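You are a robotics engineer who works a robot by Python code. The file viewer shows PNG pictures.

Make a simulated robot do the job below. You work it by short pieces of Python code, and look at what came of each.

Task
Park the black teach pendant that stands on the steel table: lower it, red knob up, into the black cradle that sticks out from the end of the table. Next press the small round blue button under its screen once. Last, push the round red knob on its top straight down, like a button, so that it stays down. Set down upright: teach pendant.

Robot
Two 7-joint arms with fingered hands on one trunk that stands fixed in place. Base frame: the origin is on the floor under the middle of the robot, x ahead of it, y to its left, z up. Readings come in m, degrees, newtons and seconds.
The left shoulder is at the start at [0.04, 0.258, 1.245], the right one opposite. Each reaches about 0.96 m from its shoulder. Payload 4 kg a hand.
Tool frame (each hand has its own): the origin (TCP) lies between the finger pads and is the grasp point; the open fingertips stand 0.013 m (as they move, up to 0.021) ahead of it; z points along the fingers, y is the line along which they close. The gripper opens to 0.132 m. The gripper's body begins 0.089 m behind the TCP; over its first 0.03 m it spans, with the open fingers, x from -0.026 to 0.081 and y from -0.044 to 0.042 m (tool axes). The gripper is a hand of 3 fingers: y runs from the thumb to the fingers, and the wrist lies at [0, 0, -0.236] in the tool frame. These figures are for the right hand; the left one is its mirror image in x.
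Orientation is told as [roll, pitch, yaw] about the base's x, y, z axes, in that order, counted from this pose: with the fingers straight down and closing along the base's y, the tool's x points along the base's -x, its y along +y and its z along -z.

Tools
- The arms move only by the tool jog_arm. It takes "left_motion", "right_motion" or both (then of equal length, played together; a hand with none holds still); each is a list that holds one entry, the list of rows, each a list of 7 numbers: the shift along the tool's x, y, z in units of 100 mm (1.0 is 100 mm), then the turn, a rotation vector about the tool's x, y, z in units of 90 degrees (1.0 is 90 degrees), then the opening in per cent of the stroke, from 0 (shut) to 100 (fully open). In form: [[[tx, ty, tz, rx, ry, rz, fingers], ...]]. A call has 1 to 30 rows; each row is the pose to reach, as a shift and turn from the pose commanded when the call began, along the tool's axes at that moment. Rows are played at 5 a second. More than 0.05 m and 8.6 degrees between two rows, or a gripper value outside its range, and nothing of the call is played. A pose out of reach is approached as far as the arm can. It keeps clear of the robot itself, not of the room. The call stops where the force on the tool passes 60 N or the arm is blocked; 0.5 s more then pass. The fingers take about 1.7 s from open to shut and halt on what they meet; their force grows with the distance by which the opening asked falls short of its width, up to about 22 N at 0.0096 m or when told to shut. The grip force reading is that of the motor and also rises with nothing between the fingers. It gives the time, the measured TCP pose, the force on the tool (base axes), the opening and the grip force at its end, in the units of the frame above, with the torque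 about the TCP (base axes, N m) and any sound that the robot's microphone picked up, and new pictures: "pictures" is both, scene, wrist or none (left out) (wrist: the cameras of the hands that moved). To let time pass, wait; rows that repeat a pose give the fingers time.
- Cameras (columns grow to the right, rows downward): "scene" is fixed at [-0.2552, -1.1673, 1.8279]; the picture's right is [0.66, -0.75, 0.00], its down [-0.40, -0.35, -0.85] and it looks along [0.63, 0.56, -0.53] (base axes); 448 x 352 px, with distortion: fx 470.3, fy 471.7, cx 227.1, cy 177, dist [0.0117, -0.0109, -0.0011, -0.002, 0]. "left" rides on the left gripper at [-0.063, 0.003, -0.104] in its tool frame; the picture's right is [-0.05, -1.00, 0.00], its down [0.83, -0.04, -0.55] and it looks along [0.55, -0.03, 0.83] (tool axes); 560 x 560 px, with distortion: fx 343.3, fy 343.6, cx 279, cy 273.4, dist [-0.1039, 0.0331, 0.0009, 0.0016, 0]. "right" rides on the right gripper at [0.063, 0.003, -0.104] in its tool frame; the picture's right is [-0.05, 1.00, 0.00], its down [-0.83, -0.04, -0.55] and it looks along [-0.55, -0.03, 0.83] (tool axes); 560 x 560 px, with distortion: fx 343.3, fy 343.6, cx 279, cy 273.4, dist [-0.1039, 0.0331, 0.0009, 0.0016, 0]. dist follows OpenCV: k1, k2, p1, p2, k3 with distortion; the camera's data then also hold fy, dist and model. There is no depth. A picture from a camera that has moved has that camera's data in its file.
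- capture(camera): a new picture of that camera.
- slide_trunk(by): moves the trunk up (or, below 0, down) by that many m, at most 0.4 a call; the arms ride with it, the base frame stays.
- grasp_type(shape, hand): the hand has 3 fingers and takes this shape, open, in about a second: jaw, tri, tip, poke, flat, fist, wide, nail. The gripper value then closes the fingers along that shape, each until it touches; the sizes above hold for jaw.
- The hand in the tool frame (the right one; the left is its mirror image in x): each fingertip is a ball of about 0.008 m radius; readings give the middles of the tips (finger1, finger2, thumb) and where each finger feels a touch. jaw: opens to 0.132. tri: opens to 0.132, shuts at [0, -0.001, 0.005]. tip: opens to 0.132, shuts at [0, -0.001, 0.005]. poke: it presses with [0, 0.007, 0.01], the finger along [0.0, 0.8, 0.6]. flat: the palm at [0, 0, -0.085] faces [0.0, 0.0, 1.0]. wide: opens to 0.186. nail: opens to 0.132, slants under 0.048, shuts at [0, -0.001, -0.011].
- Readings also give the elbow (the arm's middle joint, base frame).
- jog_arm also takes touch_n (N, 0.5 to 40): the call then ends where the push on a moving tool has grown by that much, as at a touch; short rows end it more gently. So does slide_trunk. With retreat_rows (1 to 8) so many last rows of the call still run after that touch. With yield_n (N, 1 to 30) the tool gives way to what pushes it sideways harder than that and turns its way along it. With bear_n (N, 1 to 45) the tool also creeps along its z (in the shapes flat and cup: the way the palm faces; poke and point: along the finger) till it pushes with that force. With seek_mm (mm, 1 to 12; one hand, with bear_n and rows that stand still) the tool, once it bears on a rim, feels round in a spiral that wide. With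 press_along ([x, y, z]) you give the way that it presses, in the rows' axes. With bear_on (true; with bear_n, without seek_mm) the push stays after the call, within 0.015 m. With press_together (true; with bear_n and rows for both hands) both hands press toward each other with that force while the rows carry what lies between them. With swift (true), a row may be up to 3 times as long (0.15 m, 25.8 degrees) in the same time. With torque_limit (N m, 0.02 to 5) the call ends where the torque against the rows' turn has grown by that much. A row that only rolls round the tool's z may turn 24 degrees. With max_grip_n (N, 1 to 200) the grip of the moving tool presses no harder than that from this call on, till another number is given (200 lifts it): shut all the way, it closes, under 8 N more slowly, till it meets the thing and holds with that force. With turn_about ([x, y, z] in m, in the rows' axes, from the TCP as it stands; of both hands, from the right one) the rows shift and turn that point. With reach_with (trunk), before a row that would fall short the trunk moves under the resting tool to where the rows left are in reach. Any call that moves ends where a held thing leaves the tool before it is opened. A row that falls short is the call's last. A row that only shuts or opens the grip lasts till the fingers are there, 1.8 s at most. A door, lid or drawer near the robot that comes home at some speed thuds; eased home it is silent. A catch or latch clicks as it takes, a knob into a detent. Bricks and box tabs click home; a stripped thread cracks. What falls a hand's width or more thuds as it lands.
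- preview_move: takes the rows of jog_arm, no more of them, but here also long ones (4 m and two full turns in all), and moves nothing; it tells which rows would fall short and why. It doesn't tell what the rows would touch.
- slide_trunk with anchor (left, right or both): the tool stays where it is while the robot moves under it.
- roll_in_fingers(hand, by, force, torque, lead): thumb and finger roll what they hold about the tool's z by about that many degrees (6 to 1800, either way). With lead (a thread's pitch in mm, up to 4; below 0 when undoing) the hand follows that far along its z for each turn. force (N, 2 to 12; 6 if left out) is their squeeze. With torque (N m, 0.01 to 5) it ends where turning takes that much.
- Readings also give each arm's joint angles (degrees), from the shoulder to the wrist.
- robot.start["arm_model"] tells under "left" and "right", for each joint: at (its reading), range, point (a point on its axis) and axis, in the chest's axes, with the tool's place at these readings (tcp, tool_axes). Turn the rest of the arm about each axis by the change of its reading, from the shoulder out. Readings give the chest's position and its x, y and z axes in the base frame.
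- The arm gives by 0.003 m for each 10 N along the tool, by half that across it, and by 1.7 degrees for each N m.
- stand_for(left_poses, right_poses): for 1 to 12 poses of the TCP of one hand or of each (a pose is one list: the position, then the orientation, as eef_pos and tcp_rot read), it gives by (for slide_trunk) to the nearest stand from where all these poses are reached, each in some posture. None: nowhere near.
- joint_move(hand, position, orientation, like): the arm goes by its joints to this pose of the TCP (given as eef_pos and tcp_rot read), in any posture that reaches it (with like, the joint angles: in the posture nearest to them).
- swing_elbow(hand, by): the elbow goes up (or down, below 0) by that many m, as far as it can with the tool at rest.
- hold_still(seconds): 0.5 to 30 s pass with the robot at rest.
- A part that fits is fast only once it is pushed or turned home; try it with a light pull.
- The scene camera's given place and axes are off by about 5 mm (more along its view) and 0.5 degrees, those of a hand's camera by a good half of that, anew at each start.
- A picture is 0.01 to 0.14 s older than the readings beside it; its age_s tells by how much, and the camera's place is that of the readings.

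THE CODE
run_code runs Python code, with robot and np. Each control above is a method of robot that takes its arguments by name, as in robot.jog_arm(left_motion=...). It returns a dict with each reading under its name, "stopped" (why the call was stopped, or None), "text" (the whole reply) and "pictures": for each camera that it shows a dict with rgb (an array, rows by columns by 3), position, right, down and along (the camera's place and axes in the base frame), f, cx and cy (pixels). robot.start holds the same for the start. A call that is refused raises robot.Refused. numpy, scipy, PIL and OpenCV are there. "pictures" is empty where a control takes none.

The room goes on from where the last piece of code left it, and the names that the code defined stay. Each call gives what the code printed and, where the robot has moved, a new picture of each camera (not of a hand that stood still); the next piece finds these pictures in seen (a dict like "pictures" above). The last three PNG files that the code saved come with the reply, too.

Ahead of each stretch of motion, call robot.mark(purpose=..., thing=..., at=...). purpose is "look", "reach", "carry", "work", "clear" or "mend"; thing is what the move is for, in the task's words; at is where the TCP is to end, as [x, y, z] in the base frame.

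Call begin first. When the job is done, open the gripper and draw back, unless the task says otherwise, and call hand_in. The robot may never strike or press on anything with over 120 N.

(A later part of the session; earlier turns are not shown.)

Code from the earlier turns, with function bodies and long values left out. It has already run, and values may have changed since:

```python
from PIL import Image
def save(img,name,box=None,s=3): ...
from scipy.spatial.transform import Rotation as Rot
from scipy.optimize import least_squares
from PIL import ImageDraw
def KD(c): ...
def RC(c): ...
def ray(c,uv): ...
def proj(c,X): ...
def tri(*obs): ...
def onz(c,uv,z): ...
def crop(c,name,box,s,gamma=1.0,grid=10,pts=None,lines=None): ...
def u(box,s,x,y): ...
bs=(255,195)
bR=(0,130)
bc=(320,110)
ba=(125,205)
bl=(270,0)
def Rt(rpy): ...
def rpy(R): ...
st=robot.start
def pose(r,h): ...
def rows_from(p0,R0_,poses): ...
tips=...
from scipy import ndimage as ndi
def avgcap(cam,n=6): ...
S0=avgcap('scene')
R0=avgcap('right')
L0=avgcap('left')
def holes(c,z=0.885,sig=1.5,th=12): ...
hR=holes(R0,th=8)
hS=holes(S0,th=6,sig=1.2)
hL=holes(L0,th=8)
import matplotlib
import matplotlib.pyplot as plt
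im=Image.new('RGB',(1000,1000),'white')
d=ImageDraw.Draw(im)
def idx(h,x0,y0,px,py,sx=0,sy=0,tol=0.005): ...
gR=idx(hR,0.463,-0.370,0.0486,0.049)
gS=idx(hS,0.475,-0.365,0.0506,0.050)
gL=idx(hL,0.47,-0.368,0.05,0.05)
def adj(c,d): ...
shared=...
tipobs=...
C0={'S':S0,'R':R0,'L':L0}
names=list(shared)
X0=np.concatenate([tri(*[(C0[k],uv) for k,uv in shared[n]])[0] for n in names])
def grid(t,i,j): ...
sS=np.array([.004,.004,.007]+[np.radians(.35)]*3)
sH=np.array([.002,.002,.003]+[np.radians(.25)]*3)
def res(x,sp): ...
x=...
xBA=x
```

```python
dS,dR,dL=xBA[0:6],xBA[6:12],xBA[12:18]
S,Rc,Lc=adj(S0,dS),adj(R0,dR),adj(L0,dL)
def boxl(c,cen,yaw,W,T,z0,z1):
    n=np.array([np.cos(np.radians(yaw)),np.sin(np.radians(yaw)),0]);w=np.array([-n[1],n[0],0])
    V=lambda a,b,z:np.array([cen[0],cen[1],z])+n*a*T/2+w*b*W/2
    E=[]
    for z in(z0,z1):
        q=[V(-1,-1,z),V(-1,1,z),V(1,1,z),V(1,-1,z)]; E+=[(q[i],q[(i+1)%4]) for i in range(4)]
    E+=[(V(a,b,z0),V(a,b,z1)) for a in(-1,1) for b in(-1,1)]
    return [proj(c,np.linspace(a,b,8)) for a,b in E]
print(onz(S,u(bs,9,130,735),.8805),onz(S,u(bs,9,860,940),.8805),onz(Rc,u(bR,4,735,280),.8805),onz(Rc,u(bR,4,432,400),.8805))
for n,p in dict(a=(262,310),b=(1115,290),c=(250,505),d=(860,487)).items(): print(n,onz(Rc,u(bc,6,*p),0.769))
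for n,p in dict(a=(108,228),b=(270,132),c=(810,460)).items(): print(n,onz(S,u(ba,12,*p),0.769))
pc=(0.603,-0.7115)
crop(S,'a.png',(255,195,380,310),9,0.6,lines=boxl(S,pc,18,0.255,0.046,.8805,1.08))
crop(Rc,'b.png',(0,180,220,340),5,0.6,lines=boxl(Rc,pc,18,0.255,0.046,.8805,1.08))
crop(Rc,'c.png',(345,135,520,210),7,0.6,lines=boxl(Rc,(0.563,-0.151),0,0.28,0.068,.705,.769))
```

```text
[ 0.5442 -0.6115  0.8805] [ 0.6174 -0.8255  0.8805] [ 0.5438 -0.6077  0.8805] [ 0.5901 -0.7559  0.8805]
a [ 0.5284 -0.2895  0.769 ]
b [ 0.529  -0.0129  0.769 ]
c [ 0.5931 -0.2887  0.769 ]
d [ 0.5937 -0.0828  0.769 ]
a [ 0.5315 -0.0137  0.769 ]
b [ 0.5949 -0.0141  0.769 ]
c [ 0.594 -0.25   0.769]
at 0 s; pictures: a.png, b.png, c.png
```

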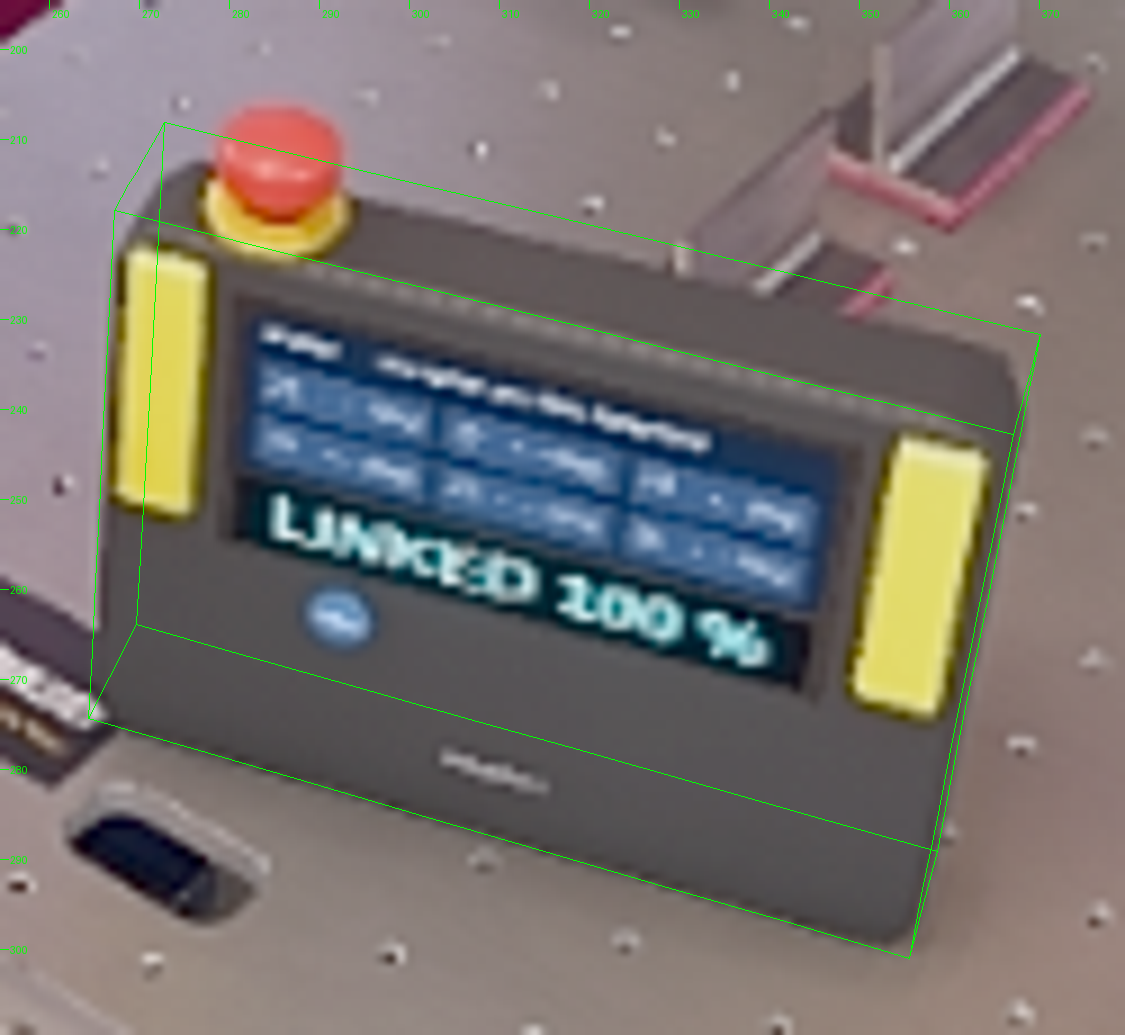

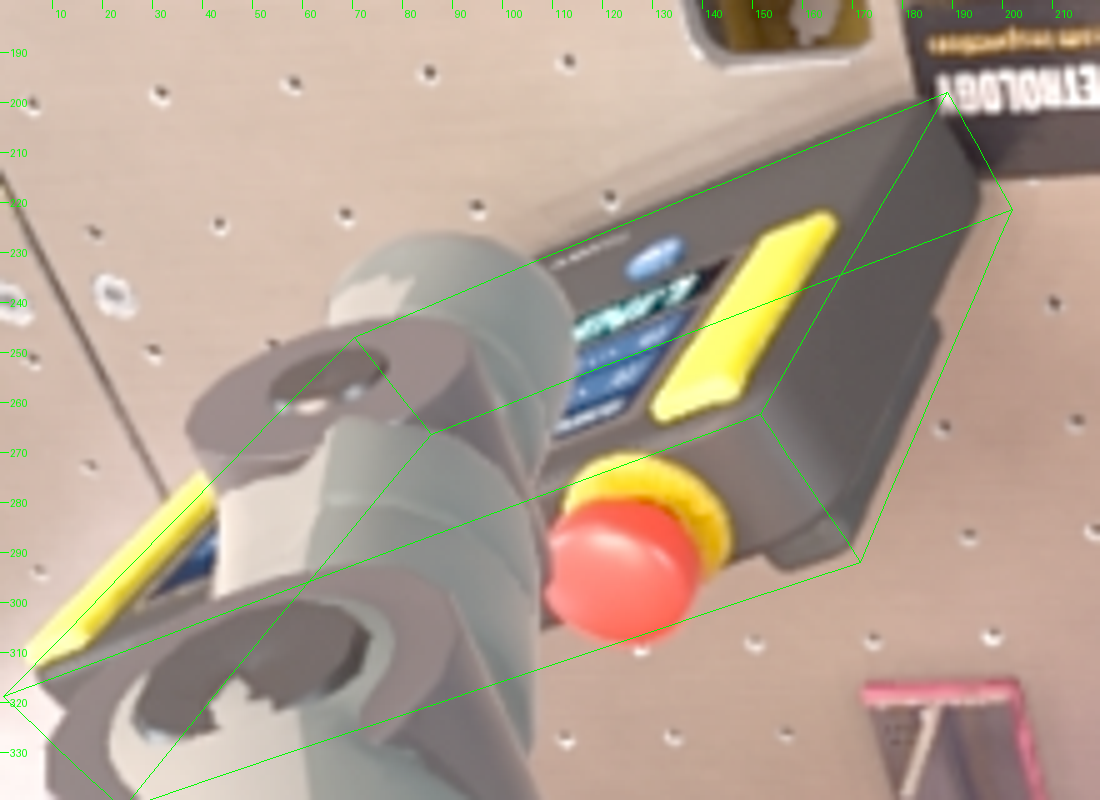

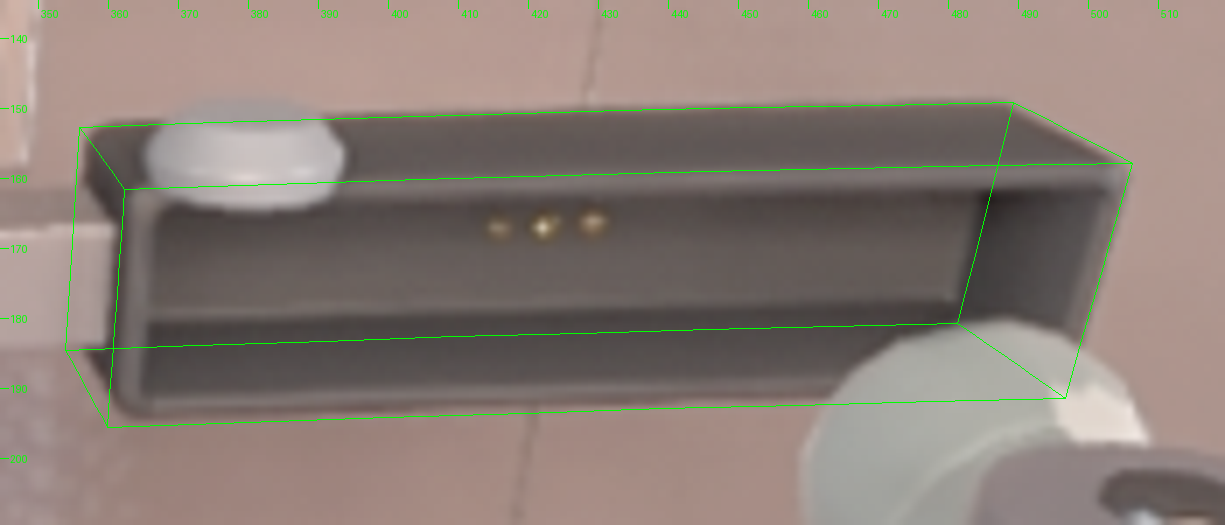

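```python
AM=st['arm_model']
def fk(h,q,chest=None):
    m=AM[h]; T=np.eye(4); pts=[]
    for i in range(7):
        a=np.array(m['axis'][i]);a/=np.linalg.norm(a);p=np.array(m['point'][i])
        pts.append((T@np.r_[p,1])[:3])
        R=Rot.from_rotvec(a*np.radians(q[i]-m['at'][i])).as_matrix();M=np.eye(4);M[:3,:3]=R;M[:3,3]=p-R@p;T=T@M
    p=(T@np.r_[m['tcp'],1])[:3];R=T[:3,:3]@np.array(m['tool_axes']).T
    cp,cR=chest or (np.array(st['chest position']),np.array(st['chest axes']).T)
    return cp+cR@p,cR@R,np.array([cp+cR@x for x in pts])
for h in('left','right'):
    p,R,pts=fk(h,AM[h]['at']);print(p.round(4),rpy(R).round(1));print(pts.round(3))
def gR_(yaw,tilt,pyaw):
    ax=np.array([np.cos(np.radians(pyaw)),np.sin(np.radians(pyaw)),0])
    return Rot.from_rotvec(-ax*np.radians(tilt)).as_matrix()@Rt([0,0,yaw+pyaw])
for yaw in(90,-90):
  for tilt in(0,10,20):
    ps=[[0.6,-0.713,1.15,*rpy(gR_(yaw,tilt,18))],[0.6,-0.713,1.05,*rpy(gR_(yaw,tilt,18))],[0.56,-0.15,1.08,*rpy(gR_(yaw,tilt,0))],[0.56,-0.15,0.88,*rpy(gR_(yaw,tilt,0))]]
    r=robot.stand_for(right_poses=[[float(v) for v in p] for p in ps]);print(yaw,tilt,r['text'])
```

```text
[ 0.4107 -0.0098  1.3719] [-0.1 -0.1  0. ]
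[[ 0.04   0.184  1.246]
 [ 0.04   0.258  1.246]
 [ 0.122  0.283  1.301]
 [ 0.316  0.311  1.438]
 [ 0.381  0.228  1.502]
 [ 0.41  -0.01   1.608]
 [ 0.41  -0.01   1.553]]
[ 0.3975 -0.439   1.3074] [-0.  -0.1 -0.1]
[[ 0.04  -0.185  1.246]
 [ 0.04  -0.259  1.246]
 [ 0.032 -0.34   1.307]
 [ 0.043 -0.527  1.457]
 [ 0.159 -0.536  1.498]
 [ 0.397 -0.439  1.544]
 [ 0.397 -0.439  1.489]]
90 0 by: None
90 10 by: None
90 20 by: -0.1
-90 0 by: None
-90 10 by: None
-90 20 by: -0.1
at 0 s; pictures: scene
```

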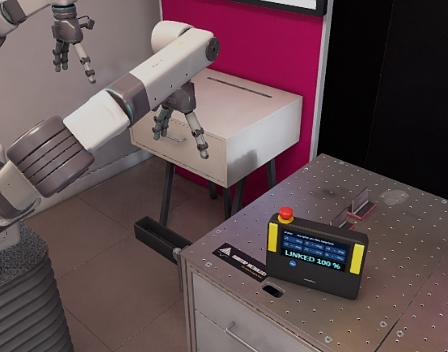

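```python
def sf(ps,h='right'):
    r=robot.stand_for(**{h+'_poses':[[float(v) for v in (*p,*rpy(R))] for p,R in ps]}); return r['text']
for tilt in(0,10,15,20,25,30):
    print(tilt,[sf([([0.6,-0.713,z],gR_(90,tilt,18))]) for z in(1.04,1.08,1.12)],[sf([([0.56,-0.15,z],gR_(90,tilt,0))]) for z in(0.87,0.95,1.08)])
def ik(h,p,R,q0,chest=None,w=1e-4,margin=2):
    rg=np.array(AM[h]['range']);lo=rg[:,0]+margin;hi=rg[:,1]-margin
    def f(q):
        a,B,_=fk(h,q,chest); return np.r_[(a-p)*10,Rot.from_matrix(B@R.T).as_rotvec()*2,(q-q0)*w]
    s=least_squares(f,np.clip(q0,lo+.01,hi-.01),bounds=(lo,hi)); return s.x,np.linalg.norm(s.fun[:3])/10,np.degrees(np.linalg.norm(s.fun[3:6])/2)
q0=np.array(AM['right']['at'])
for yaw in(90,-90):
  for tilt in(10,20):
    q=q0
    for p,R in[([0.58,-0.66,1.15],gR_(yaw,tilt,18)),([0.6,-0.713,1.05],gR_(yaw,tilt,18)),([0.58,-0.45,1.08],gR_(yaw,tilt,9)),([0.56,-0.15,1.07],gR_(yaw,tilt,0)),([0.56,-0.15,0.88],gR_(yaw,tilt,0))]:
        q,e,er=ik('right',np.array(p),R,q);print(yaw,tilt,p,q.round(),round(e,4),round(er,1),fk('right',q)[2][3].round(2))
```

```text
0 ['by: None', 'by: None', 'by: None'] ['by: 0.0', 'by: 0.0', 'by: 0.0']
10 ['by: -0.1', 'by: -0.1', 'by: None'] ['by: 0.0', 'by: 0.0', 'by: 0.0']
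15 ['by: -0.1', 'by: -0.1', 'by: 0.0'] ['by: 0.0', 'by: 0.0', 'by: 0.0']
20 ['by: -0.1', 'by: -0.1', 'by: 0.0'] ['by: 0.0', 'by: 0.0', 'by: 0.0']
25 ['by: -0.1', 'by: -0.1', 'by: -0.1'] ['by: 0.0', 'by: 0.0', 'by: 0.0']
30 ['by: -0.1', 'by: -0.1', 'by: -0.1'] ['by: -0.1', 'by: 0.0', 'by: 0.0']
90 10 [0.58, -0.66, 1.15] [-36. 129.  16.  49. -56.  81. -39.] 0.0 0.0 [ 0.21 -0.52  1.39]
90 10 [0.6, -0.713, 1.05] [-57. 129.  20.  34. -48.  74. -48.] 0.0 0.0 [ 0.25 -0.52  1.32]
90 10 [0.58, -0.45, 1.08] [-33. 138.  16.  79. -56.  70.  -1.] 0.0 0.0 [ 0.22 -0.48  1.43]
90 10 [0.56, -0.15, 1.07] [-64. 145.  71.  87. -79.  88.  48.] 0.0117 4.0 [ 0.32 -0.43  1.34]
90 10 [0.56, -0.15, 0.88] [-64. 145.  46.  94. -78.  54.  50.] 0.042 11.7 [ 0.32 -0.43  1.33]
90 20 [0.58, -0.66, 1.15] [-29. 128.  13.  60. -67.  74. -30.] 0.0 0.0 [ 0.19 -0.52  1.41]
90 20 [0.6, -0.713, 1.05] [-47. 127.  17.  49. -61.  64. -37.] 0.0 0.0 [ 0.23 -0.52  1.35]
90 20 [0.58, -0.45, 1.08] [-33. 142.  16.  83. -64.  69.   7.] 0.0 0.0 [ 0.23 -0.46  1.44]
90 20 [0.56, -0.15, 1.07] [-64. 145.  72.  90. -85.  91.  51.] 0.0258 8.7 [ 0.32 -0.43  1.34]
90 20 [0.56, -0.15, 0.88] [-64. 145.  48.  96. -85.  60.  54.] 0.0555 16.3 [ 0.32 -0.43  1.33]
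-90 10 [0.58, -0.66, 1.15] [-33. 134.   2.  51. -44.  76. 138.] 0.0 0.0 [ 0.21 -0.5   1.41]
-90 10 [0.6, -0.713, 1.05] [-54. 132.   7.  36. -35.  71. 130.] 0.0 0.0 [ 0.25 -0.51  1.34]
-90 10 [0.58, -0.45, 1.08] [-30. 145.   4.  80. -43.  64. 170.] 0.0037 2.8 [ 0.23 -0.45  1.45]
-90 10 [0.56, -0.15, 1.07] [-34. 145.  18.  98. -24.  47. 170.] 0.046 35.7 [ 0.24 -0.45  1.45]
-90 10 [0.56, -0.15, 0.88] [-58. 145.  21.  94. -25.  29. 170.] 0.042 33.9 [ 0.31 -0.44  1.35]
-90 20 [0.58, -0.66, 1.15] [-27. 135.   0.  61. -55.  68. 147.] 0.0 0.0 [ 0.19 -0.5   1.43]
-90 20 [0.6, -0.713, 1.05] [-45. 132.   4.  50. -50.  60. 141.] 0.0 0.0 [ 0.24 -0.51  1.37]
-90 20 [0.58, -0.45, 1.08] [-30. 145.   6.  80. -49.  64. 170.] 0.0124 9.4 [ 0.23 -0.45  1.46]
-90 20 [0.56, -0.15, 1.07] [-35. 145.  21.  95. -31.  51. 170.] 0.0565 42.8 [ 0.25 -0.44  1.44]
-90 20 [0.56, -0.15, 0.88] [-58. 145.  21.  92. -30.  31. 170.] 0.0521 42.1 [ 0.31 -0.44  1.35]
at 0 s; pictures: scene
```

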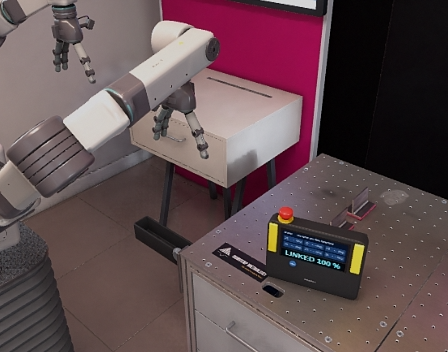

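```python
rng=np.random.default_rng(0)
rg=np.array(AM['right']['range'])
def marg(q,h='right'):
    rg=np.array(AM[h]['range']);return np.minimum(q-rg[:,0],rg[:,1]-q).min()
def sols(h,p,R,n=25,chest=None):
    out=[]
    for k in range(n):
        q,e,er=ik(h,np.array(p),R,rng.uniform(rg[:,0],rg[:,1]),chest,w=1e-5)
        if e<1e-3 and er<0.3: out.append(q)
    return sorted(out,key=lambda q:q[0])
for name,p,R in[('grasp',[0.6,-0.713,1.05],gR_(90,12,18)),('over',[0.56,-0.15,1.0],gR_(90,12,0)),('place',[0.56,-0.15,0.88],gR_(90,12,0))]:
    print(name)
    for q in sols('right',p,R): print(q.round(),round(marg(q)),fk('right',q)[2][3].round(2))
```

```text
grasp
[-64. 122.  51.  36. -75.  78. -43.] 2 [ 0.24 -0.53  1.3 ]
[-60. 124.  40.  36. -67.  76. -44.] 6 [ 0.24 -0.53  1.31]
[  69.   48.   -5.   43. -162.  103.  -54.] 2 [ 0.26 -0.51  1.17]
[  70.   30.   10.   46.   -4. -105.  129.] 10 [ 0.32 -0.43  1.15]
[ 79.  17.  58.  58. 123.  98. -83.] 17 [ 0.35 -0.39  1.17]
[ 79.  60. -59.  59.  63. -96. 155.] 17 [ 0.23 -0.54  1.21]
[  82.   58.  -47.   38. -128.   94.  -46.] 21 [ 0.24 -0.53  1.22]
[ 87.  12.  72.  60. 107.  91. -87.] 24 [ 0.36 -0.36  1.21]
[ 92.  14.  72.  36. -78. -87. 114.] 28 [ 0.36 -0.37  1.23]
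[ 98.  13.  90.  35. -97. -81. 114.] 33 [ 0.36 -0.37  1.26]
[ 101.   61.  -91.   36. -100.   86.  -43.] 29 [ 0.23 -0.54  1.26]
[ 102.   13.  101.   36. -110.  -77.  114.] 34 [ 0.36 -0.37  1.28]
[ 121.   55. -145.   37.  -63.   75.  -44.] 2 [ 0.24 -0.53  1.31]
[ 121.   55. -145.   37.  -63.   75.  -44.] 2 [ 0.24 -0.53  1.31]
[127.  27. 138.  51.  19.  60. -68.] 9 [ 0.3  -0.43  1.38]
over
[  76.   28.  -63.   83. -118.  113.   45.] 2 [ 0.34 -0.4   1.16]
[  93.   31.  -88.   81. -100.  100.   49.] 15 [ 0.35 -0.41  1.24]
[ 95.  31. -91.  81. -98.  98.  50.] 17 [ 0.35 -0.41  1.25]
[ 114.   27. -119.   82.  -78.   83.   49.] 28 [ 0.34 -0.39  1.33]
[ 123.   24. -125.  103.  107.  -75. -113.] 22 [ 0.33 -0.37  1.38]
[ 130.   15. -145.   83.  -54.   67.   42.] 2 [ 0.33 -0.33  1.41]
place
[  60.   25.  -56.   80. -133.  107.   40.] 8 [ 0.31 -0.38  1.08]
[  77.   29.  -81.   78. -113.   95.   48.] 20 [ 0.34 -0.4   1.15]
[ 103.   26. -119.   99.   89.  -75. -108.] 28 [ 0.36 -0.38  1.27]
[ 106.   22. -126.   77.  -80.   71.   51.] 21 [ 0.36 -0.36  1.29]
[ 107.   22. -128.   77.  -79.   70.   50.] 19 [ 0.36 -0.36  1.29]
[ 116.   13. -145.   78.  -62.   59.   46.] 2 [ 0.36 -0.32  1.34]
at 0 s; pictures: none, as the robot has not moved
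```

```python
TILT=13
Rg=gR_(90,TILT,18); pg=np.array([0.600,-0.713,1.048]); ppre=pg-0.14*Rg[:,2]
print(ppre,rpy(Rg))
for like in([115,58,-105,45,-90,95,-38],[100,62,-80,45,-110,100,-38],[125,55,-125,45,-75,90,-38]):
    q1,e,er=ik('right',ppre,Rg,np.array(like,float));print(q1.round(),e,er,marg(q1))
    for s_ in np.linspace(0,1,7):
        p,R,pts=fk('right',q0+(q1-q0)*s_);print('  ',p.round(2),R[:,2].round(2),pts[3].round(2))
print(sf([(ppre,Rg)]),sf([(pg,Rg)]))
```

```text
[ 0.59026808 -0.68304824  1.18441181] [6.36110936e-15 1.30000000e+01 1.08000000e+02]
[ 122.   59. -107.   40.  -97.   96.  -41.] 2.4141477162417385e-07 7.48585193299281e-05 18.54944140140782
   [ 0.4  -0.44  1.31] [ 0. -0. -1.] [ 0.04 -0.53  1.46]
   [ 0.39 -0.57  1.28] [ 0.15  0.12 -0.98] [ 0.01 -0.57  1.39]
   [ 0.4  -0.64  1.21] [ 0.21  0.22 -0.95] [ 0.01 -0.59  1.31]
   [ 0.44 -0.67  1.14] [ 0.19  0.28 -0.94] [ 0.05 -0.6   1.26]
   [ 0.5  -0.66  1.09] [ 0.13  0.24 -0.96] [ 0.12 -0.59  1.24]
   [ 0.55 -0.66  1.1 ] [ 0.08  0.07 -0.99] [ 0.18 -0.57  1.27]
   [ 0.59 -0.68  1.18] [ 0.07 -0.21 -0.97] [ 0.22 -0.53  1.33]
[ 110.   60.  -79.   40. -114.  102.  -42.] 4.6690379593425773e-07 0.00016054240582581643 12.745350520767317
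   [ 0.4  -0.44  1.31] [ 0. -0. -1.] [ 0.04 -0.53  1.46]
   [ 0.39 -0.56  1.3 ] [ 0.15  0.06 -0.99] [ 0.01 -0.57  1.39]
   [ 0.4  -0.65  1.24] [ 0.22  0.11 -0.97] [ 0.01 -0.59  1.32]
   [ 0.43 -0.69  1.17] [ 0.22  0.15 -0.96] [ 0.05 -0.6   1.27]
   [ 0.48 -0.69  1.13] [ 0.17  0.12 -0.98] [ 0.11 -0.59  1.24]
   [ 0.54 -0.68  1.13] [ 0.11  0.01 -0.99] [ 0.18 -0.57  1.25]
   [ 0.59 -0.68  1.18] [ 0.07 -0.21 -0.97] [ 0.23 -0.54  1.3 ]
[ 131.   56. -128.   40.  -82.   92.  -41.] 1.5028636545491196e-07 4.132859638776915e-05 18.651259529280708
   [ 0.4  -0.44  1.31] [ 0. -0. -1.] [ 0.04 -0.53  1.46]
   [ 0.39 -0.56  1.27] [ 0.14  0.17 -0.98] [ 0.   -0.57  1.38]
   [ 0.4  -0.63  1.19] [ 0.19  0.31 -0.93] [ 0.01 -0.59  1.31]
   [ 0.45 -0.64  1.1 ] [ 0.17  0.38 -0.91] [ 0.06 -0.6   1.25]
   [ 0.51 -0.62  1.06] [ 0.1   0.33 -0.94] [ 0.13 -0.59  1.24]
   [ 0.56 -0.63  1.08] [ 0.05  0.13 -0.99] [ 0.19 -0.56  1.28]
   [ 0.59 -0.68  1.18] [ 0.07 -0.21 -0.97] [ 0.22 -0.53  1.35]
by: 0.0 by: -0.1
at 0 s; pictures: scene
```

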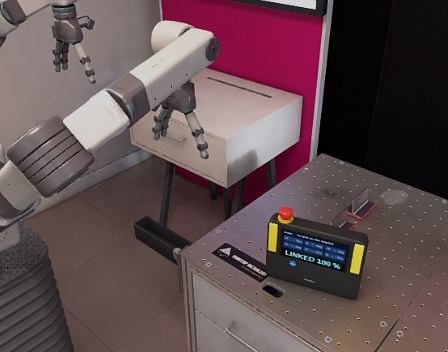

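```python
ppre=np.array([0.572,-0.655,1.235])
q1,e,er=ik('right',ppre,Rg,np.array([115,58,-90,50,-105,100,-38.]));print(q1.round(),e,er,marg(q1))
for s_ in np.linspace(0,1,7):
    p,R,pts=fk('right',q0+(q1-q0)*s_);print('  ',p.round(2),R[:,2].round(2),pts[3].round(2))
robot.mark(purpose='reach',thing='teach pendant',at=[float(v) for v in pg])
try:
    r=robot.joint_move(hand='right',position=[float(v) for v in ppre],orientation=[float(v) for v in rpy(Rg)],like=[float(v) for v in q1])
    print(r['text'])
except robot.Refused as ex: print('refused',ex)
```

```text
[ 120.   61.  -90.   47. -108.  107.  -38.] 1.4342822908079004e-07 5.990961891298184e-05 8.443757413221675
   [ 0.4  -0.44  1.31] [ 0. -0. -1.] [ 0.04 -0.53  1.46]
   [ 0.39 -0.56  1.29] [ 0.14  0.08 -0.99] [ 0.   -0.57  1.39]
   [ 0.39 -0.63  1.24] [ 0.2   0.15 -0.97] [ 0.01 -0.59  1.32]
   [ 0.42 -0.66  1.18] [ 0.19  0.2  -0.96] [ 0.05 -0.6   1.27]
   [ 0.48 -0.66  1.14] [ 0.14  0.17 -0.98] [ 0.11 -0.59  1.25]
   [ 0.53 -0.65  1.16] [ 0.09  0.03 -1.  ] [ 0.17 -0.57  1.27]
   [ 0.57 -0.65  1.23] [ 0.07 -0.21 -0.97] [ 0.21 -0.54  1.33]
clock: 5.3
left_eef_pos: [0.4151, -0.012, 1.3693]
left_tcp_rot: [0.1, 0.1, 0.0]
left_ft_force: [0.7, -0.3, 0.1]
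left_ft_torque: [0.0, 0.0, 0.03]
left_opening: 0.1321
left_gripper_force: 0.0
left_shape: jaw
left_fingertips: [[-0.0118, 0.0745, 0.0049], [0.0116, 0.0742, 0.0054], [0.0, -0.0752, 0.0037]]
left_joint angles: [130.0, 14.1, -80.8, 72.0, -61.0, 115.1, -22.8]
left_elbow: [0.3171, 0.3116, 1.4342]
right_eef_pos: [0.5735, -0.6549, 1.236]
right_tcp_rot: [0.0, 13.0, 108.0]
right_ft_force: [0.7, 0.3, -0.1]
right_ft_torque: [0.01, -0.01, 0.02]
right_opening: 0.1319
right_gripper_force: 0.0
right_shape: jaw
right_fingertips: [[0.0121, 0.0736, 0.0049], [-0.0123, 0.0743, 0.0051], [-0.0003, -0.0751, 0.0042]]
right_joint angles: [121.7, 61.7, -90.0, 48.0, -108.1, 107.6, -37.4]
right_elbow: [0.2116, -0.5437, 1.3265]
trunk travel left (down, up): [-0.275, 0.187]
chest position: [0.0064, -0.0024, 1.2433]
chest axes: [[0.9952, 0.0002, -0.098], [0.0, 1.0, 0.0021], [0.098, -0.0021, 0.9952]]
at 5 s; pictures: scene, right
```

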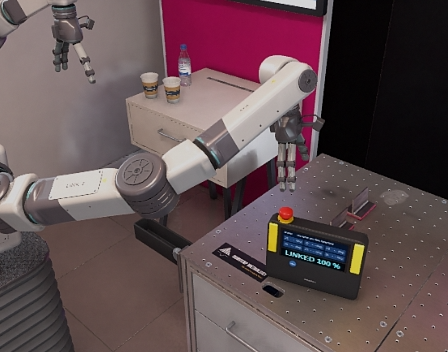

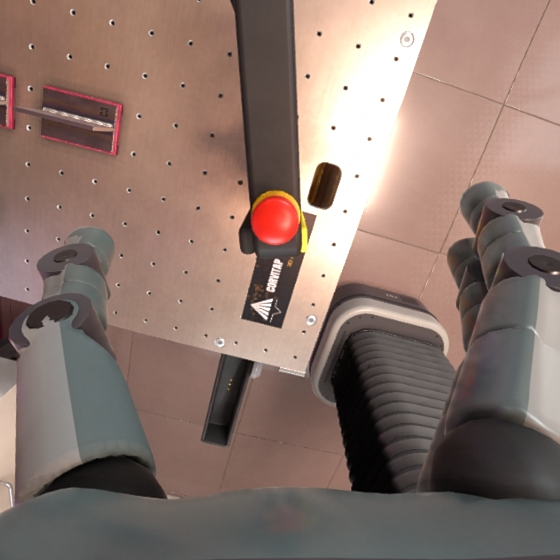

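```python
last=r
R1=avgcap('right');S1=avgcap('scene')
R1c=adj(R1,dR)
h1=holes(R1c,z=0.8805,th=8)
g1=[]
for uv,X in h1:
    i=round((X[0]-0.4736)/.05);j=round((-0.3741-X[1])/.05);G=grid(xBA[18:23],i,j)
    if np.linalg.norm(G[:2]-X[:2])<0.012: g1.append((uv,i,j,X[:2]-G[:2]))
print(len(g1),np.mean([g[3] for g in g1],0),np.std([g[3] for g in g1],0))
crop(R1c,'a.png',(190,0,360,280),4,0.6,lines=boxl(R1c,pc,18,0.25,0.04,.8805,1.078))
crop(R1c,'b.png',(185,335,305,455),8,0.6,lines=boxl(R1c,(0.562,-0.151),0,0.278,0.066,.705,.769))
p,R=pose(last,'right');tips1=[p+R@np.array(t) for t in last['right_fingertips']]
crop(adj(S1,dS),'c.png',(255,140,335,230),11,0.8,pts=proj(adj(S1,dS),tips1))
```

```text
75 [ 0.00060367 -0.00322809] [0.00205386 0.00158094]
at 5 s; pictures: a.png, b.png, c.png
```

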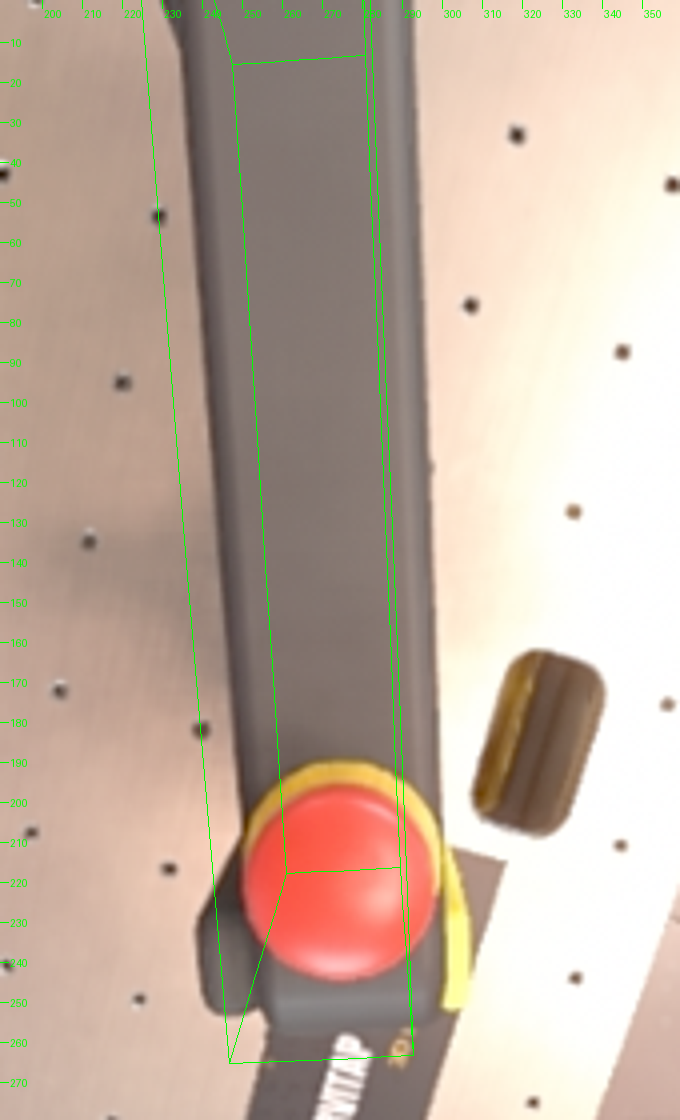

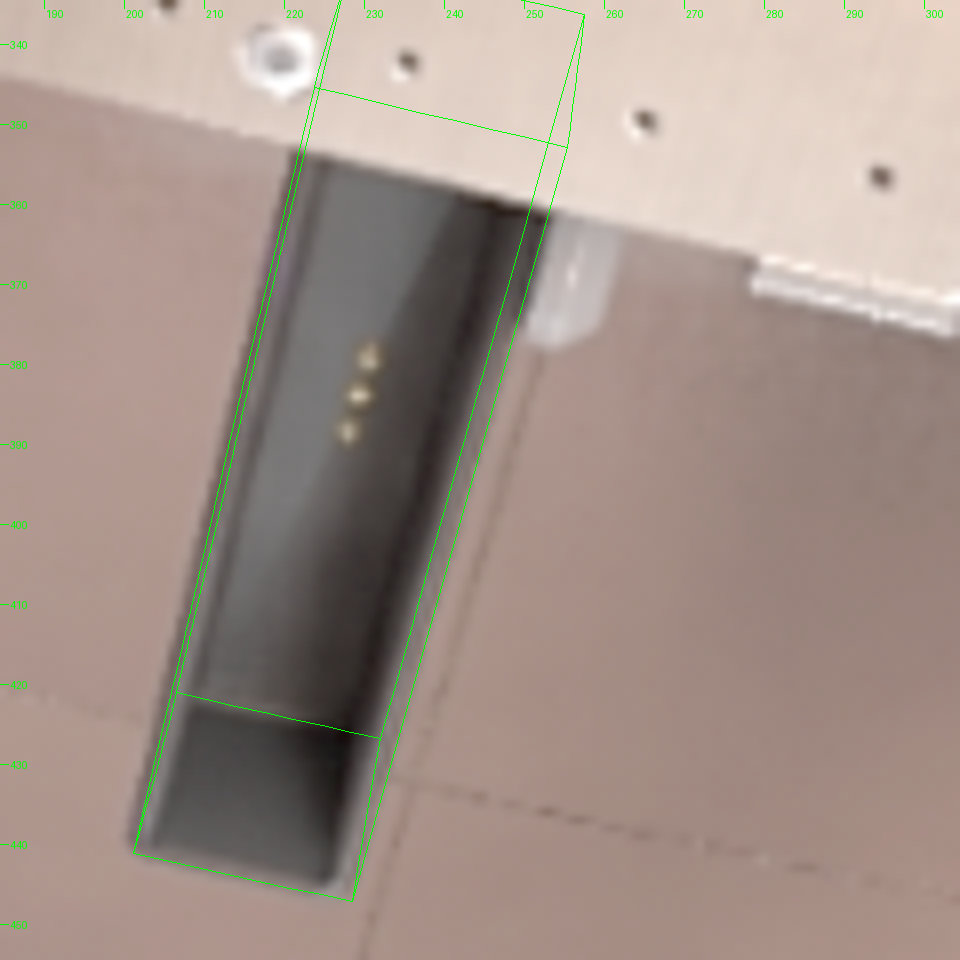

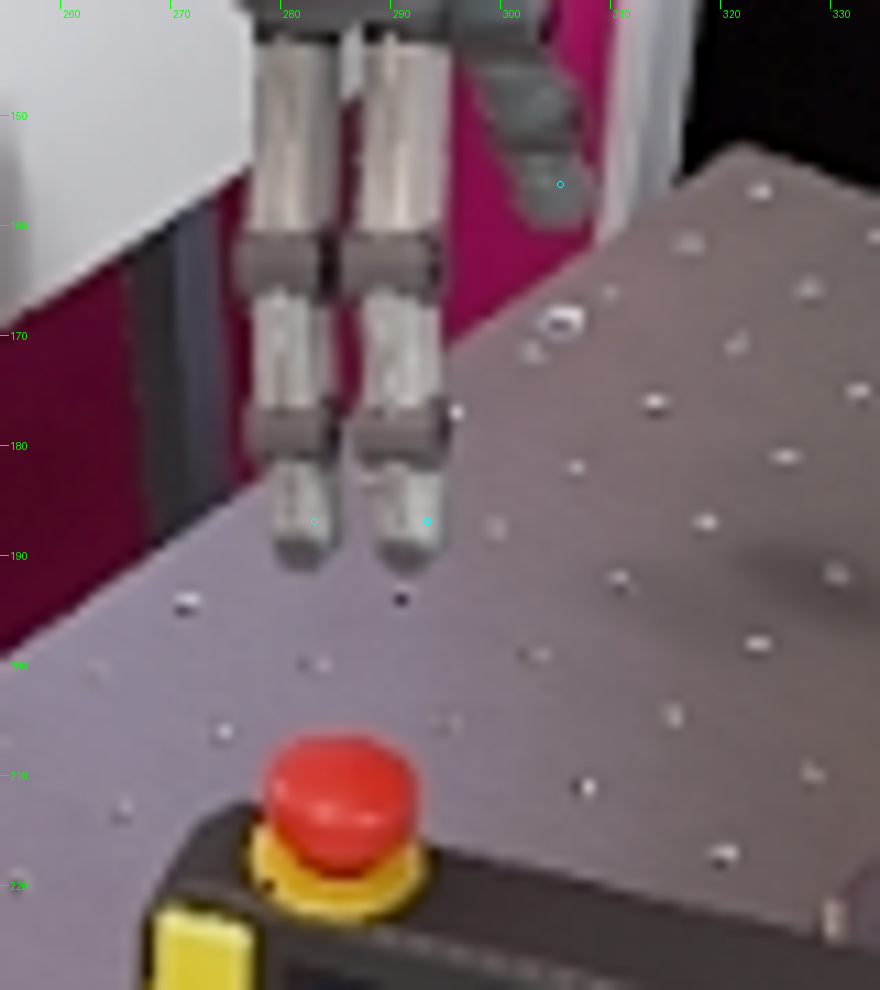

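```python
b1=(190,0);b2=(185,335)
shared['pm'].append(('R1',u(b2,8,358,395)));shared['pa'].append(('R1',u(b2,8,348,432)));shared['pb'].append(('R1',u(b2,8,369,358)))
shared['knob'].append(('R1',u(b1,4,339,881)))
shared['bolt2']=[('R1',u(b2,8,280,60)),('R',u(bc,6,47,675)),('S',u((110,160),4,433,287))]
tipsA=tips+tips1
tipobs2=tipobs+[(6,u((255,140),11,408,533)),(7,u((255,140),11,302,533)),(8,u((255,140),11,554,190))]
CAM={'S':(S0,0),'R':(R0,1),'L':(L0,2),'R1':(R1,1)}
GR={'S':gS,'R':gR,'L':gL,'R1':g1}
def runBA():
    global names
    names=list(shared);keys=list(CAM)
    X0=np.concatenate([tri(*[(CAM[k][0],uv) for k,uv in shared[n]])[0] for n in names]);nX=len(X0)
    sP=np.array([.0005]*3+[np.radians(.07)]*3)
    def cams(x): return {k:adj(CAM[k][0],x[6*CAM[k][1]:6*CAM[k][1]+6]+(x[23+nX+6*i:29+nX+6*i] if CAM[k][1] else 0)) for i,k in enumerate(keys)}
    def res(x):
        C=cams(x);t=x[18:23]
        r=[x[0:6]/sS,x[6:12]/sH,x[12:18]/sH,[(t[4]-.05)/1e-4],(x[23+nX:].reshape(-1,6)/sP).ravel()]
        for k,g in GR.items():
            r.append(((proj(C[k],grid(t,[o[1] for o in g],[o[2] for o in g]))-np.array([o[0] for o in g]))/0.8).ravel())
        for n,name in enumerate(names):
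            for k,uv in shared[name]: r.append((proj(C[k],x[23+3*n:26+3*n])[0]-uv)/0.8)
        for i,uv in tipobs2: r.append((proj(C['S'],tipsA[i])[0]-uv)/0.7)
        return np.concatenate(r)
    s=least_squares(res,np.r_[xBA[:23],X0,np.zeros(6*len(keys))],loss='soft_l1',x_scale=0.01);x=s.x
    print(s.cost,len(s.fun))
    for k in range(3): print((x[6*k:6*k+3]*1000).round(1),np.degrees(x[6*k+3:6*k+6]).round(2))
    print(x[18:23].round(4),np.degrees(x[21]))
    for n,name in enumerate(names): print(name,x[23+3*n:26+3*n].round(4))
    print(s.fun[-70:].round(1))
    return x,cams(x)
xB,CC=runBA()
dS,dR,dL=xB[0:6],xB[6:12],xB[12:18]
c=CC['R1']
for z in(1.073,):
    Lp=np.array([onz(c,u(b1,4,*p),z) for p in[(182,80),(214,440),(240,780)]]);Rp=np.array([onz(c,u(b1,4,*p),z) for p in[(415,80),(428,440),(440,780)]])
    print(Lp,Rp)
    for A in(Lp,Rp): print(np.degrees(np.arctan2(A[0,0]-A[2,0],A[2,1]-A[0,1])))
    nrm=np.array([np.cos(np.radians(18)),np.sin(np.radians(18)),0]);w=np.array([-nrm[1],nrm[0],0])
    print((Lp-[*pc,0])@nrm,(Rp-[*pc,0])@nrm,(onz(c,u(b1,4,350,1030),1.07)-[*pc,0])@w)
for nme,p in dict(a=(300,150),b=(550,212),c=(130,850),d=(345,897)).items(): print(nme,onz(c,u(b2,8,*p),0.769))
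```

```text
83.26415536461872 753
[-0.5  0.1  1. ] [ 0.28 -0.04 -0.4 ]
[-1.4  3.4 -4.8] [ 0.39 -0.1   0.21]
[ 0.2 -0.   0.3] [ 0.14 -0.1   0.03]
[ 4.743e-01 -3.757e-01  8.822e-01 -6.000e-04  5.000e-02] -0.03629667853877654
corner [ 0.4506 -0.3503  0.8803]
crff [ 0.5289 -0.0144  0.7703]
pm [ 0.5618 -0.1524  0.716 ]
pa [ 0.5618 -0.1388  0.7168]
pb [ 0.5616 -0.1667  0.7164]
bolt [ 0.4681 -0.4499  0.8823]
blue [ 0.5596 -0.6761  0.9592]
yrtr [ 0.615  -0.8365  1.072 ]
yltl [ 0.5399 -0.6065  1.0729]
knob [ 0.5724 -0.6348  1.1008]
bolt2 [ 0.5993 -0.3697  0.8813]
[ 0.1 -0.2  0.3 -0.5  0.3  0.7 -0.   0.3  0.2 -0.4  0.2  1.1 -0.1  0.4
  0.2 -0.3  0.3  0.5  0.   0.3  0.1 -0.4  0.2  0.4  0.3  0.2  0.1  0.2
  0.1 -0.1  0.  -0.1 -0.6  1.3 -0.1  0.6  0.1 -0.1  0.  -0.1  0.2  0.1
 -0.1 -0.1 -0.1  0.1  0.3 -0.2  0.3  0.2  0.2 -0.2  0.1  0.4 -0.   0.5
  0.  -0.5 -0.6  0.6 -0.7  0.5 -1.4 -0.4  1.5 -0.8  0.6 -0.9  0.  -0. ]
[[ 0.6376 -0.7647  1.073 ]
 [ 0.6172 -0.7061  1.073 ]
 [ 0.5966 -0.6439  1.073 ]] [[ 0.5969 -0.7753  1.073 ]
 [ 0.5775 -0.7167  1.073 ]
 [ 0.557  -0.6548  1.073 ]]
18.74741651076158
18.320757086697068
[0.01646685 0.01517369 0.01480279] [-0.02551673 -0.02585883 -0.02622734] 0.12244051768268589
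a [ 0.5939 -0.2684  0.769 ]
b [ 0.5278 -0.2677  0.769 ]
c [ 0.5945 -0.0108  0.769 ]
d [ 0.5294 -0.0111  0.769 ]
at 5 s; pictures: none, as the robot has not moved
```

```python
from scipy.spatial.transform import Slerp
from scipy.interpolate import PchipInterpolator
PY=18.5;nrm=np.array([np.cos(np.radians(PY)),np.sin(np.radians(PY)),0]);wv=np.array([-nrm[1],nrm[0],0])
pcen=np.array([0.5987,-0.7147,0.882])
Rg=gR_(90,TILT,PY);Rp=gR_(90,TILT,0)
pg=pcen+wv*0.003;pg[2]=1.050
def ease(n):
    t=np.arange(1,n+1)/n; return 0.5*(t*t*(3-2*t))+0.5*t
def path(wps,n):
    # wps: (p,R,g); smooth spline, n rows
    Pp=np.array([w[0] for w in wps]);Rs=Rot.from_matrix([w[1] for w in wps]);G=[w[2] for w in wps]
    d=np.linalg.norm(np.diff(Pp,axis=0),axis=1);a=np.array([(Rs[i].inv()*Rs[i+1]).magnitude() for i in range(len(wps)-1)])
    s=np.r_[0,np.cumsum(np.maximum(np.maximum(d,a*0.33),1e-4))];s/=s[-1];t=np.clip(ease(n),0,1)
    return list(zip(PchipInterpolator(s,Pp)(t),Slerp(s,Rs)(t).as_matrix(),np.interp(t,s,G)))
def go(poses,preview=False,h='right',**kw):
    global last
    p,R=pose(last,h);rows=rows_from(p,R,poses)
    if preview: return robot.preview_move(**{h+'_motion':[rows]})['text']
    last=robot.jog_arm(**{h+'_motion':[rows]},**kw);show(last,h);return last
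def show(r,h='right'):
    print('stopped:',r['stopped']);print('\n'.join(l for l in r['text'].split('\n') if not l.startswith('left_' if h=='right' else 'right_')))
p,R=pose(last,'right')
app=path([(p,R,100),(pg-0.07*Rg[:,2],Rg,68),(pg,Rg,62)],9)
print(go(app,True))
pl=np.array([0.5615,-0.1525+0.003,0.713+0.168])
car=path([(pg,Rg,0),(pg+[0,0.003,0.04],Rg,0),([0.58,-0.5,1.10],gR_(90,TILT,8),0),([0.5615,-0.25,1.10],Rp,0),(pl+[0,0,0.17],Rp,0),(pl,Rp,0)],20)
print(go(app+car,True))
```

```text
every row is in reach
right fingertips at the last pose, as now bent (base frame): [[0.53, -0.748, 1.047], [0.523, -0.725, 1.041], [0.668, -0.689, 1.045]]
every row is in reach
right fingertips at the last pose, as now bent (base frame): [[0.486, -0.162, 0.878], [0.486, -0.139, 0.872], [0.635, -0.151, 0.876]]
at 5 s; pictures: scene
```

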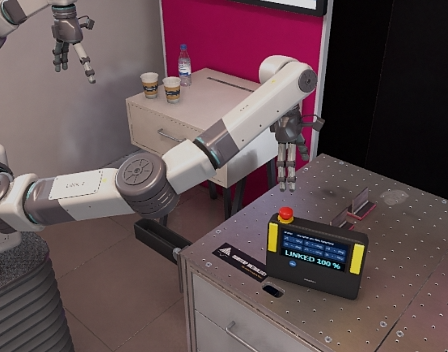

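```python
robot.mark(purpose='reach',thing='teach pendant',at=[float(v) for v in pg])
r=go(app)
print(pg,rpy(Rg))
```

```text
stopped: None
clock: 7.5
right_eef_pos: [0.5958, -0.712, 1.0485]
right_tcp_rot: [0.1, 12.9, 108.5]
right_ft_force: [0.1, -0.1, -0.3]
right_ft_torque: [0.04, -0.01, 0.0]
right_opening: 0.0806
right_gripper_force: 0.0
right_shape: jaw
right_fingertips: [[0.0124, 0.046, 0.0069], [-0.0119, 0.0453, 0.006], [-0.0001, -0.0479, 0.0052]]
right_joint angles: [101.3, 63.9, -89.8, 41.9, -102.2, 87.1, -40.7]
right_elbow: [0.2158, -0.5468, 1.2594]
right joints allow a turn about the tool's z of: [210.0, -130.0]
trunk travel left (down, up): [-0.271, 0.191]
chest position: [0.0068, -0.0027, 1.2433]
chest axes: [[0.9952, 0.0002, -0.0984], [0.0, 1.0, 0.0024], [0.0984, -0.0024, 0.9951]]
[ 0.59774809 -0.71185503  1.05      ] [6.36110936e-15 1.30000000e+01 1.08500000e+02]
at 7 s; pictures: scene, right
```

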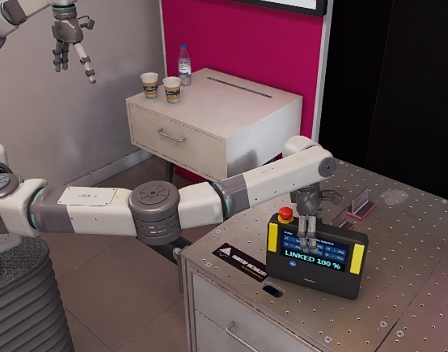

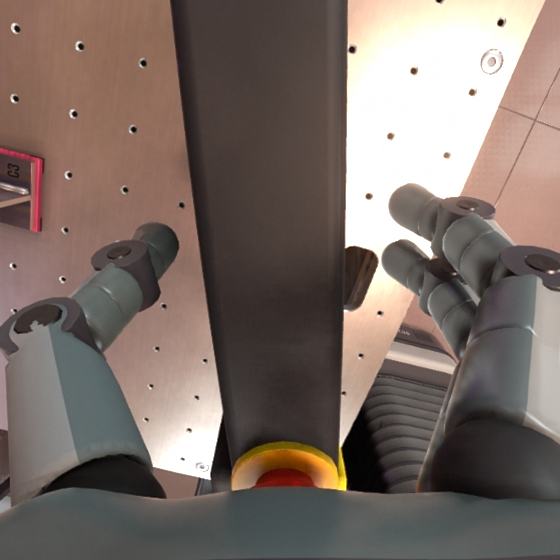

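```python
R2=avgcap('right',4);c=adj(R2,dR)
p,R=pose(last,'right')
def edges(c,rows):
    g=c['rgb'].astype(float).mean(2);out=[]
    for y in rows:
        l=g[y-1:y+2].mean(0);d=np.diff(l)
        a=150+np.argmin(d[150:260])+.5;b=320+np.argmax(d[320:360])+.5;out.append(((a,y),(b,y)))
    return out
for a,b in edges(c,[20,80,140,200,340,400]):
    A,B=onz(c,a,1.075),onz(c,b,1.075);print(a,b,(R.T@(A-p)).round(4),(R.T@(B-p)).round(4))
```

```text
(np.float64(171.5), 20) (np.float64(347.5), 20) [ 0.0706 -0.0245 -0.011 ] [ 0.0682  0.018  -0.0115]
(np.float64(178.5), 80) (np.float64(346.5), 80) [ 0.0574 -0.0244 -0.0141] [ 0.0551  0.0179 -0.0145]
(np.float64(185.5), 140) (np.float64(346.5), 140) [ 0.0431 -0.0243 -0.0174] [ 0.041   0.018  -0.0178]
(np.float64(192.5), 200) (np.float64(345.5), 200) [ 0.0276 -0.0245 -0.0209] [ 0.0256  0.0179 -0.0213]
(np.float64(211.5), 340) (np.float64(342.5), 340) [-0.0164 -0.0244 -0.031 ] [-0.018   0.018  -0.0313]
(np.float64(220.5), 400) (np.float64(340.5), 400) [-0.0408 -0.0244 -0.0366] [-0.0423  0.018  -0.0368]
at 7 s; pictures: none, as the robot has not moved
```

```python
robot.mark(purpose='reach',thing='teach pendant',at=[float(v) for v in pg])
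last=robot.jog_arm(right_motion=[[[0,-0.012,0,0,0,0,48],[0,-0.015,0,0,0,0,36],[0,-0.015,0,0,0,0,0]]]);show(last)
```

```text
stopped: None
clock: 10.0
right_eef_pos: [0.5986, -0.7107, 1.0472]
right_tcp_rot: [0.2, 12.9, 108.5]
right_ft_force: [0.9, 1.4, 0.0]
right_ft_torque: [0.04, 0.02, 0.0]
right_opening: 0.0377
right_gripper_force: 22.5
right_shape: jaw
right_fingertips: [[0.0121, 0.0247, 0.0051], [-0.0121, 0.0246, 0.0055], [-0.0005, -0.0279, 0.0038]]
right_touch: [[0.0129, 0.0198, 0.0046], [-0.0114, 0.0202, 0.0052], [0.0, -0.022, 0.0039]]
right_joint angles: [101.3, 63.5, -89.8, 41.4, -102.2, 87.1, -40.9]
right_elbow: [0.2209, -0.5454, 1.2594]
right joints allow a turn about the tool's z of: [210.0, -130.0]
trunk travel left (down, up): [-0.271, 0.191]
chest position: [0.0059, -0.0027, 1.2442]
chest axes: [[0.9951, 0.0003, -0.0985], [-0.0001, 1.0, 0.0023], [0.0985, -0.0023, 0.9951]]
at 10 s; pictures: scene, right
```

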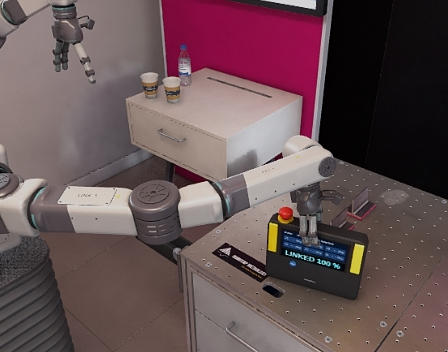

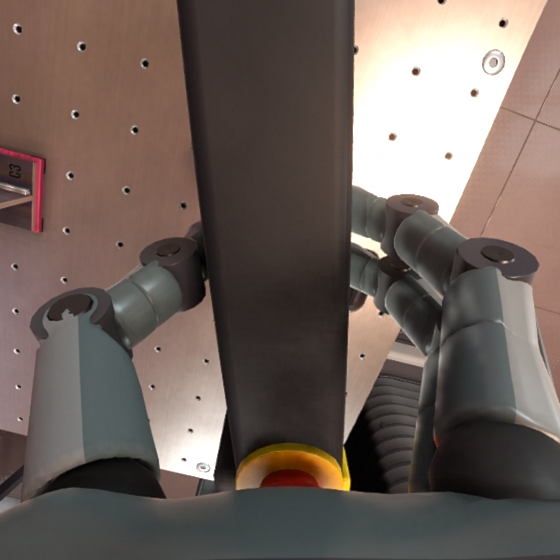

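```python
R3=avgcap('right',4);S3=avgcap('scene',6)
pG,RG=pose(last,'right')
pen_t=RG.T@(pcen-pG); penR_t=RG.T@np.c_[nrm,wv,[0,0,1]]
print(pen_t)
robot.mark(purpose='carry',thing='teach pendant',at=[0.5615,-0.149,0.878])
r=go(path([(pG,Rg,0),(pG+[0,0.001,0.025],Rg,0),(pG+[-0.003,0.018,0.055],Rg,0)],5))
```

```text
[-0.03315243  0.0006093   0.1618876 ]
stopped: None
clock: 11.5
right_eef_pos: [0.5945, -0.6936, 1.1026]
right_tcp_rot: [-0.2, 12.9, 108.4]
right_ft_force: [0.5, -0.4, -10.7]
right_ft_torque: [0.0, 0.06, -0.05]
right_opening: 0.0373
right_gripper_force: 22.4
right_shape: jaw
right_fingertips: [[0.0123, 0.026, 0.0046], [-0.0121, 0.0257, 0.0053], [-0.0005, -0.0279, 0.0038]]
right_touch: [[0.0117, 0.0201, 0.0047], [-0.0119, 0.0194, 0.0046], [-0.0004, -0.0218, 0.0034]]
right_joint angles: [107.0, 64.4, -88.9, 45.8, -104.7, 93.3, -38.7]
right_elbow: [0.2141, -0.5526, 1.2753]
right joints allow a turn about the tool's z of: [210.0, -130.0]
trunk travel left (down, up): [-0.271, 0.191]
chest position: [0.0079, -0.0035, 1.244]
chest axes: [[0.9951, 0.0003, -0.0992], [0.0, 1.0, 0.0033], [0.0992, -0.0033, 0.9951]]
at 11 s; pictures: scene, right
```

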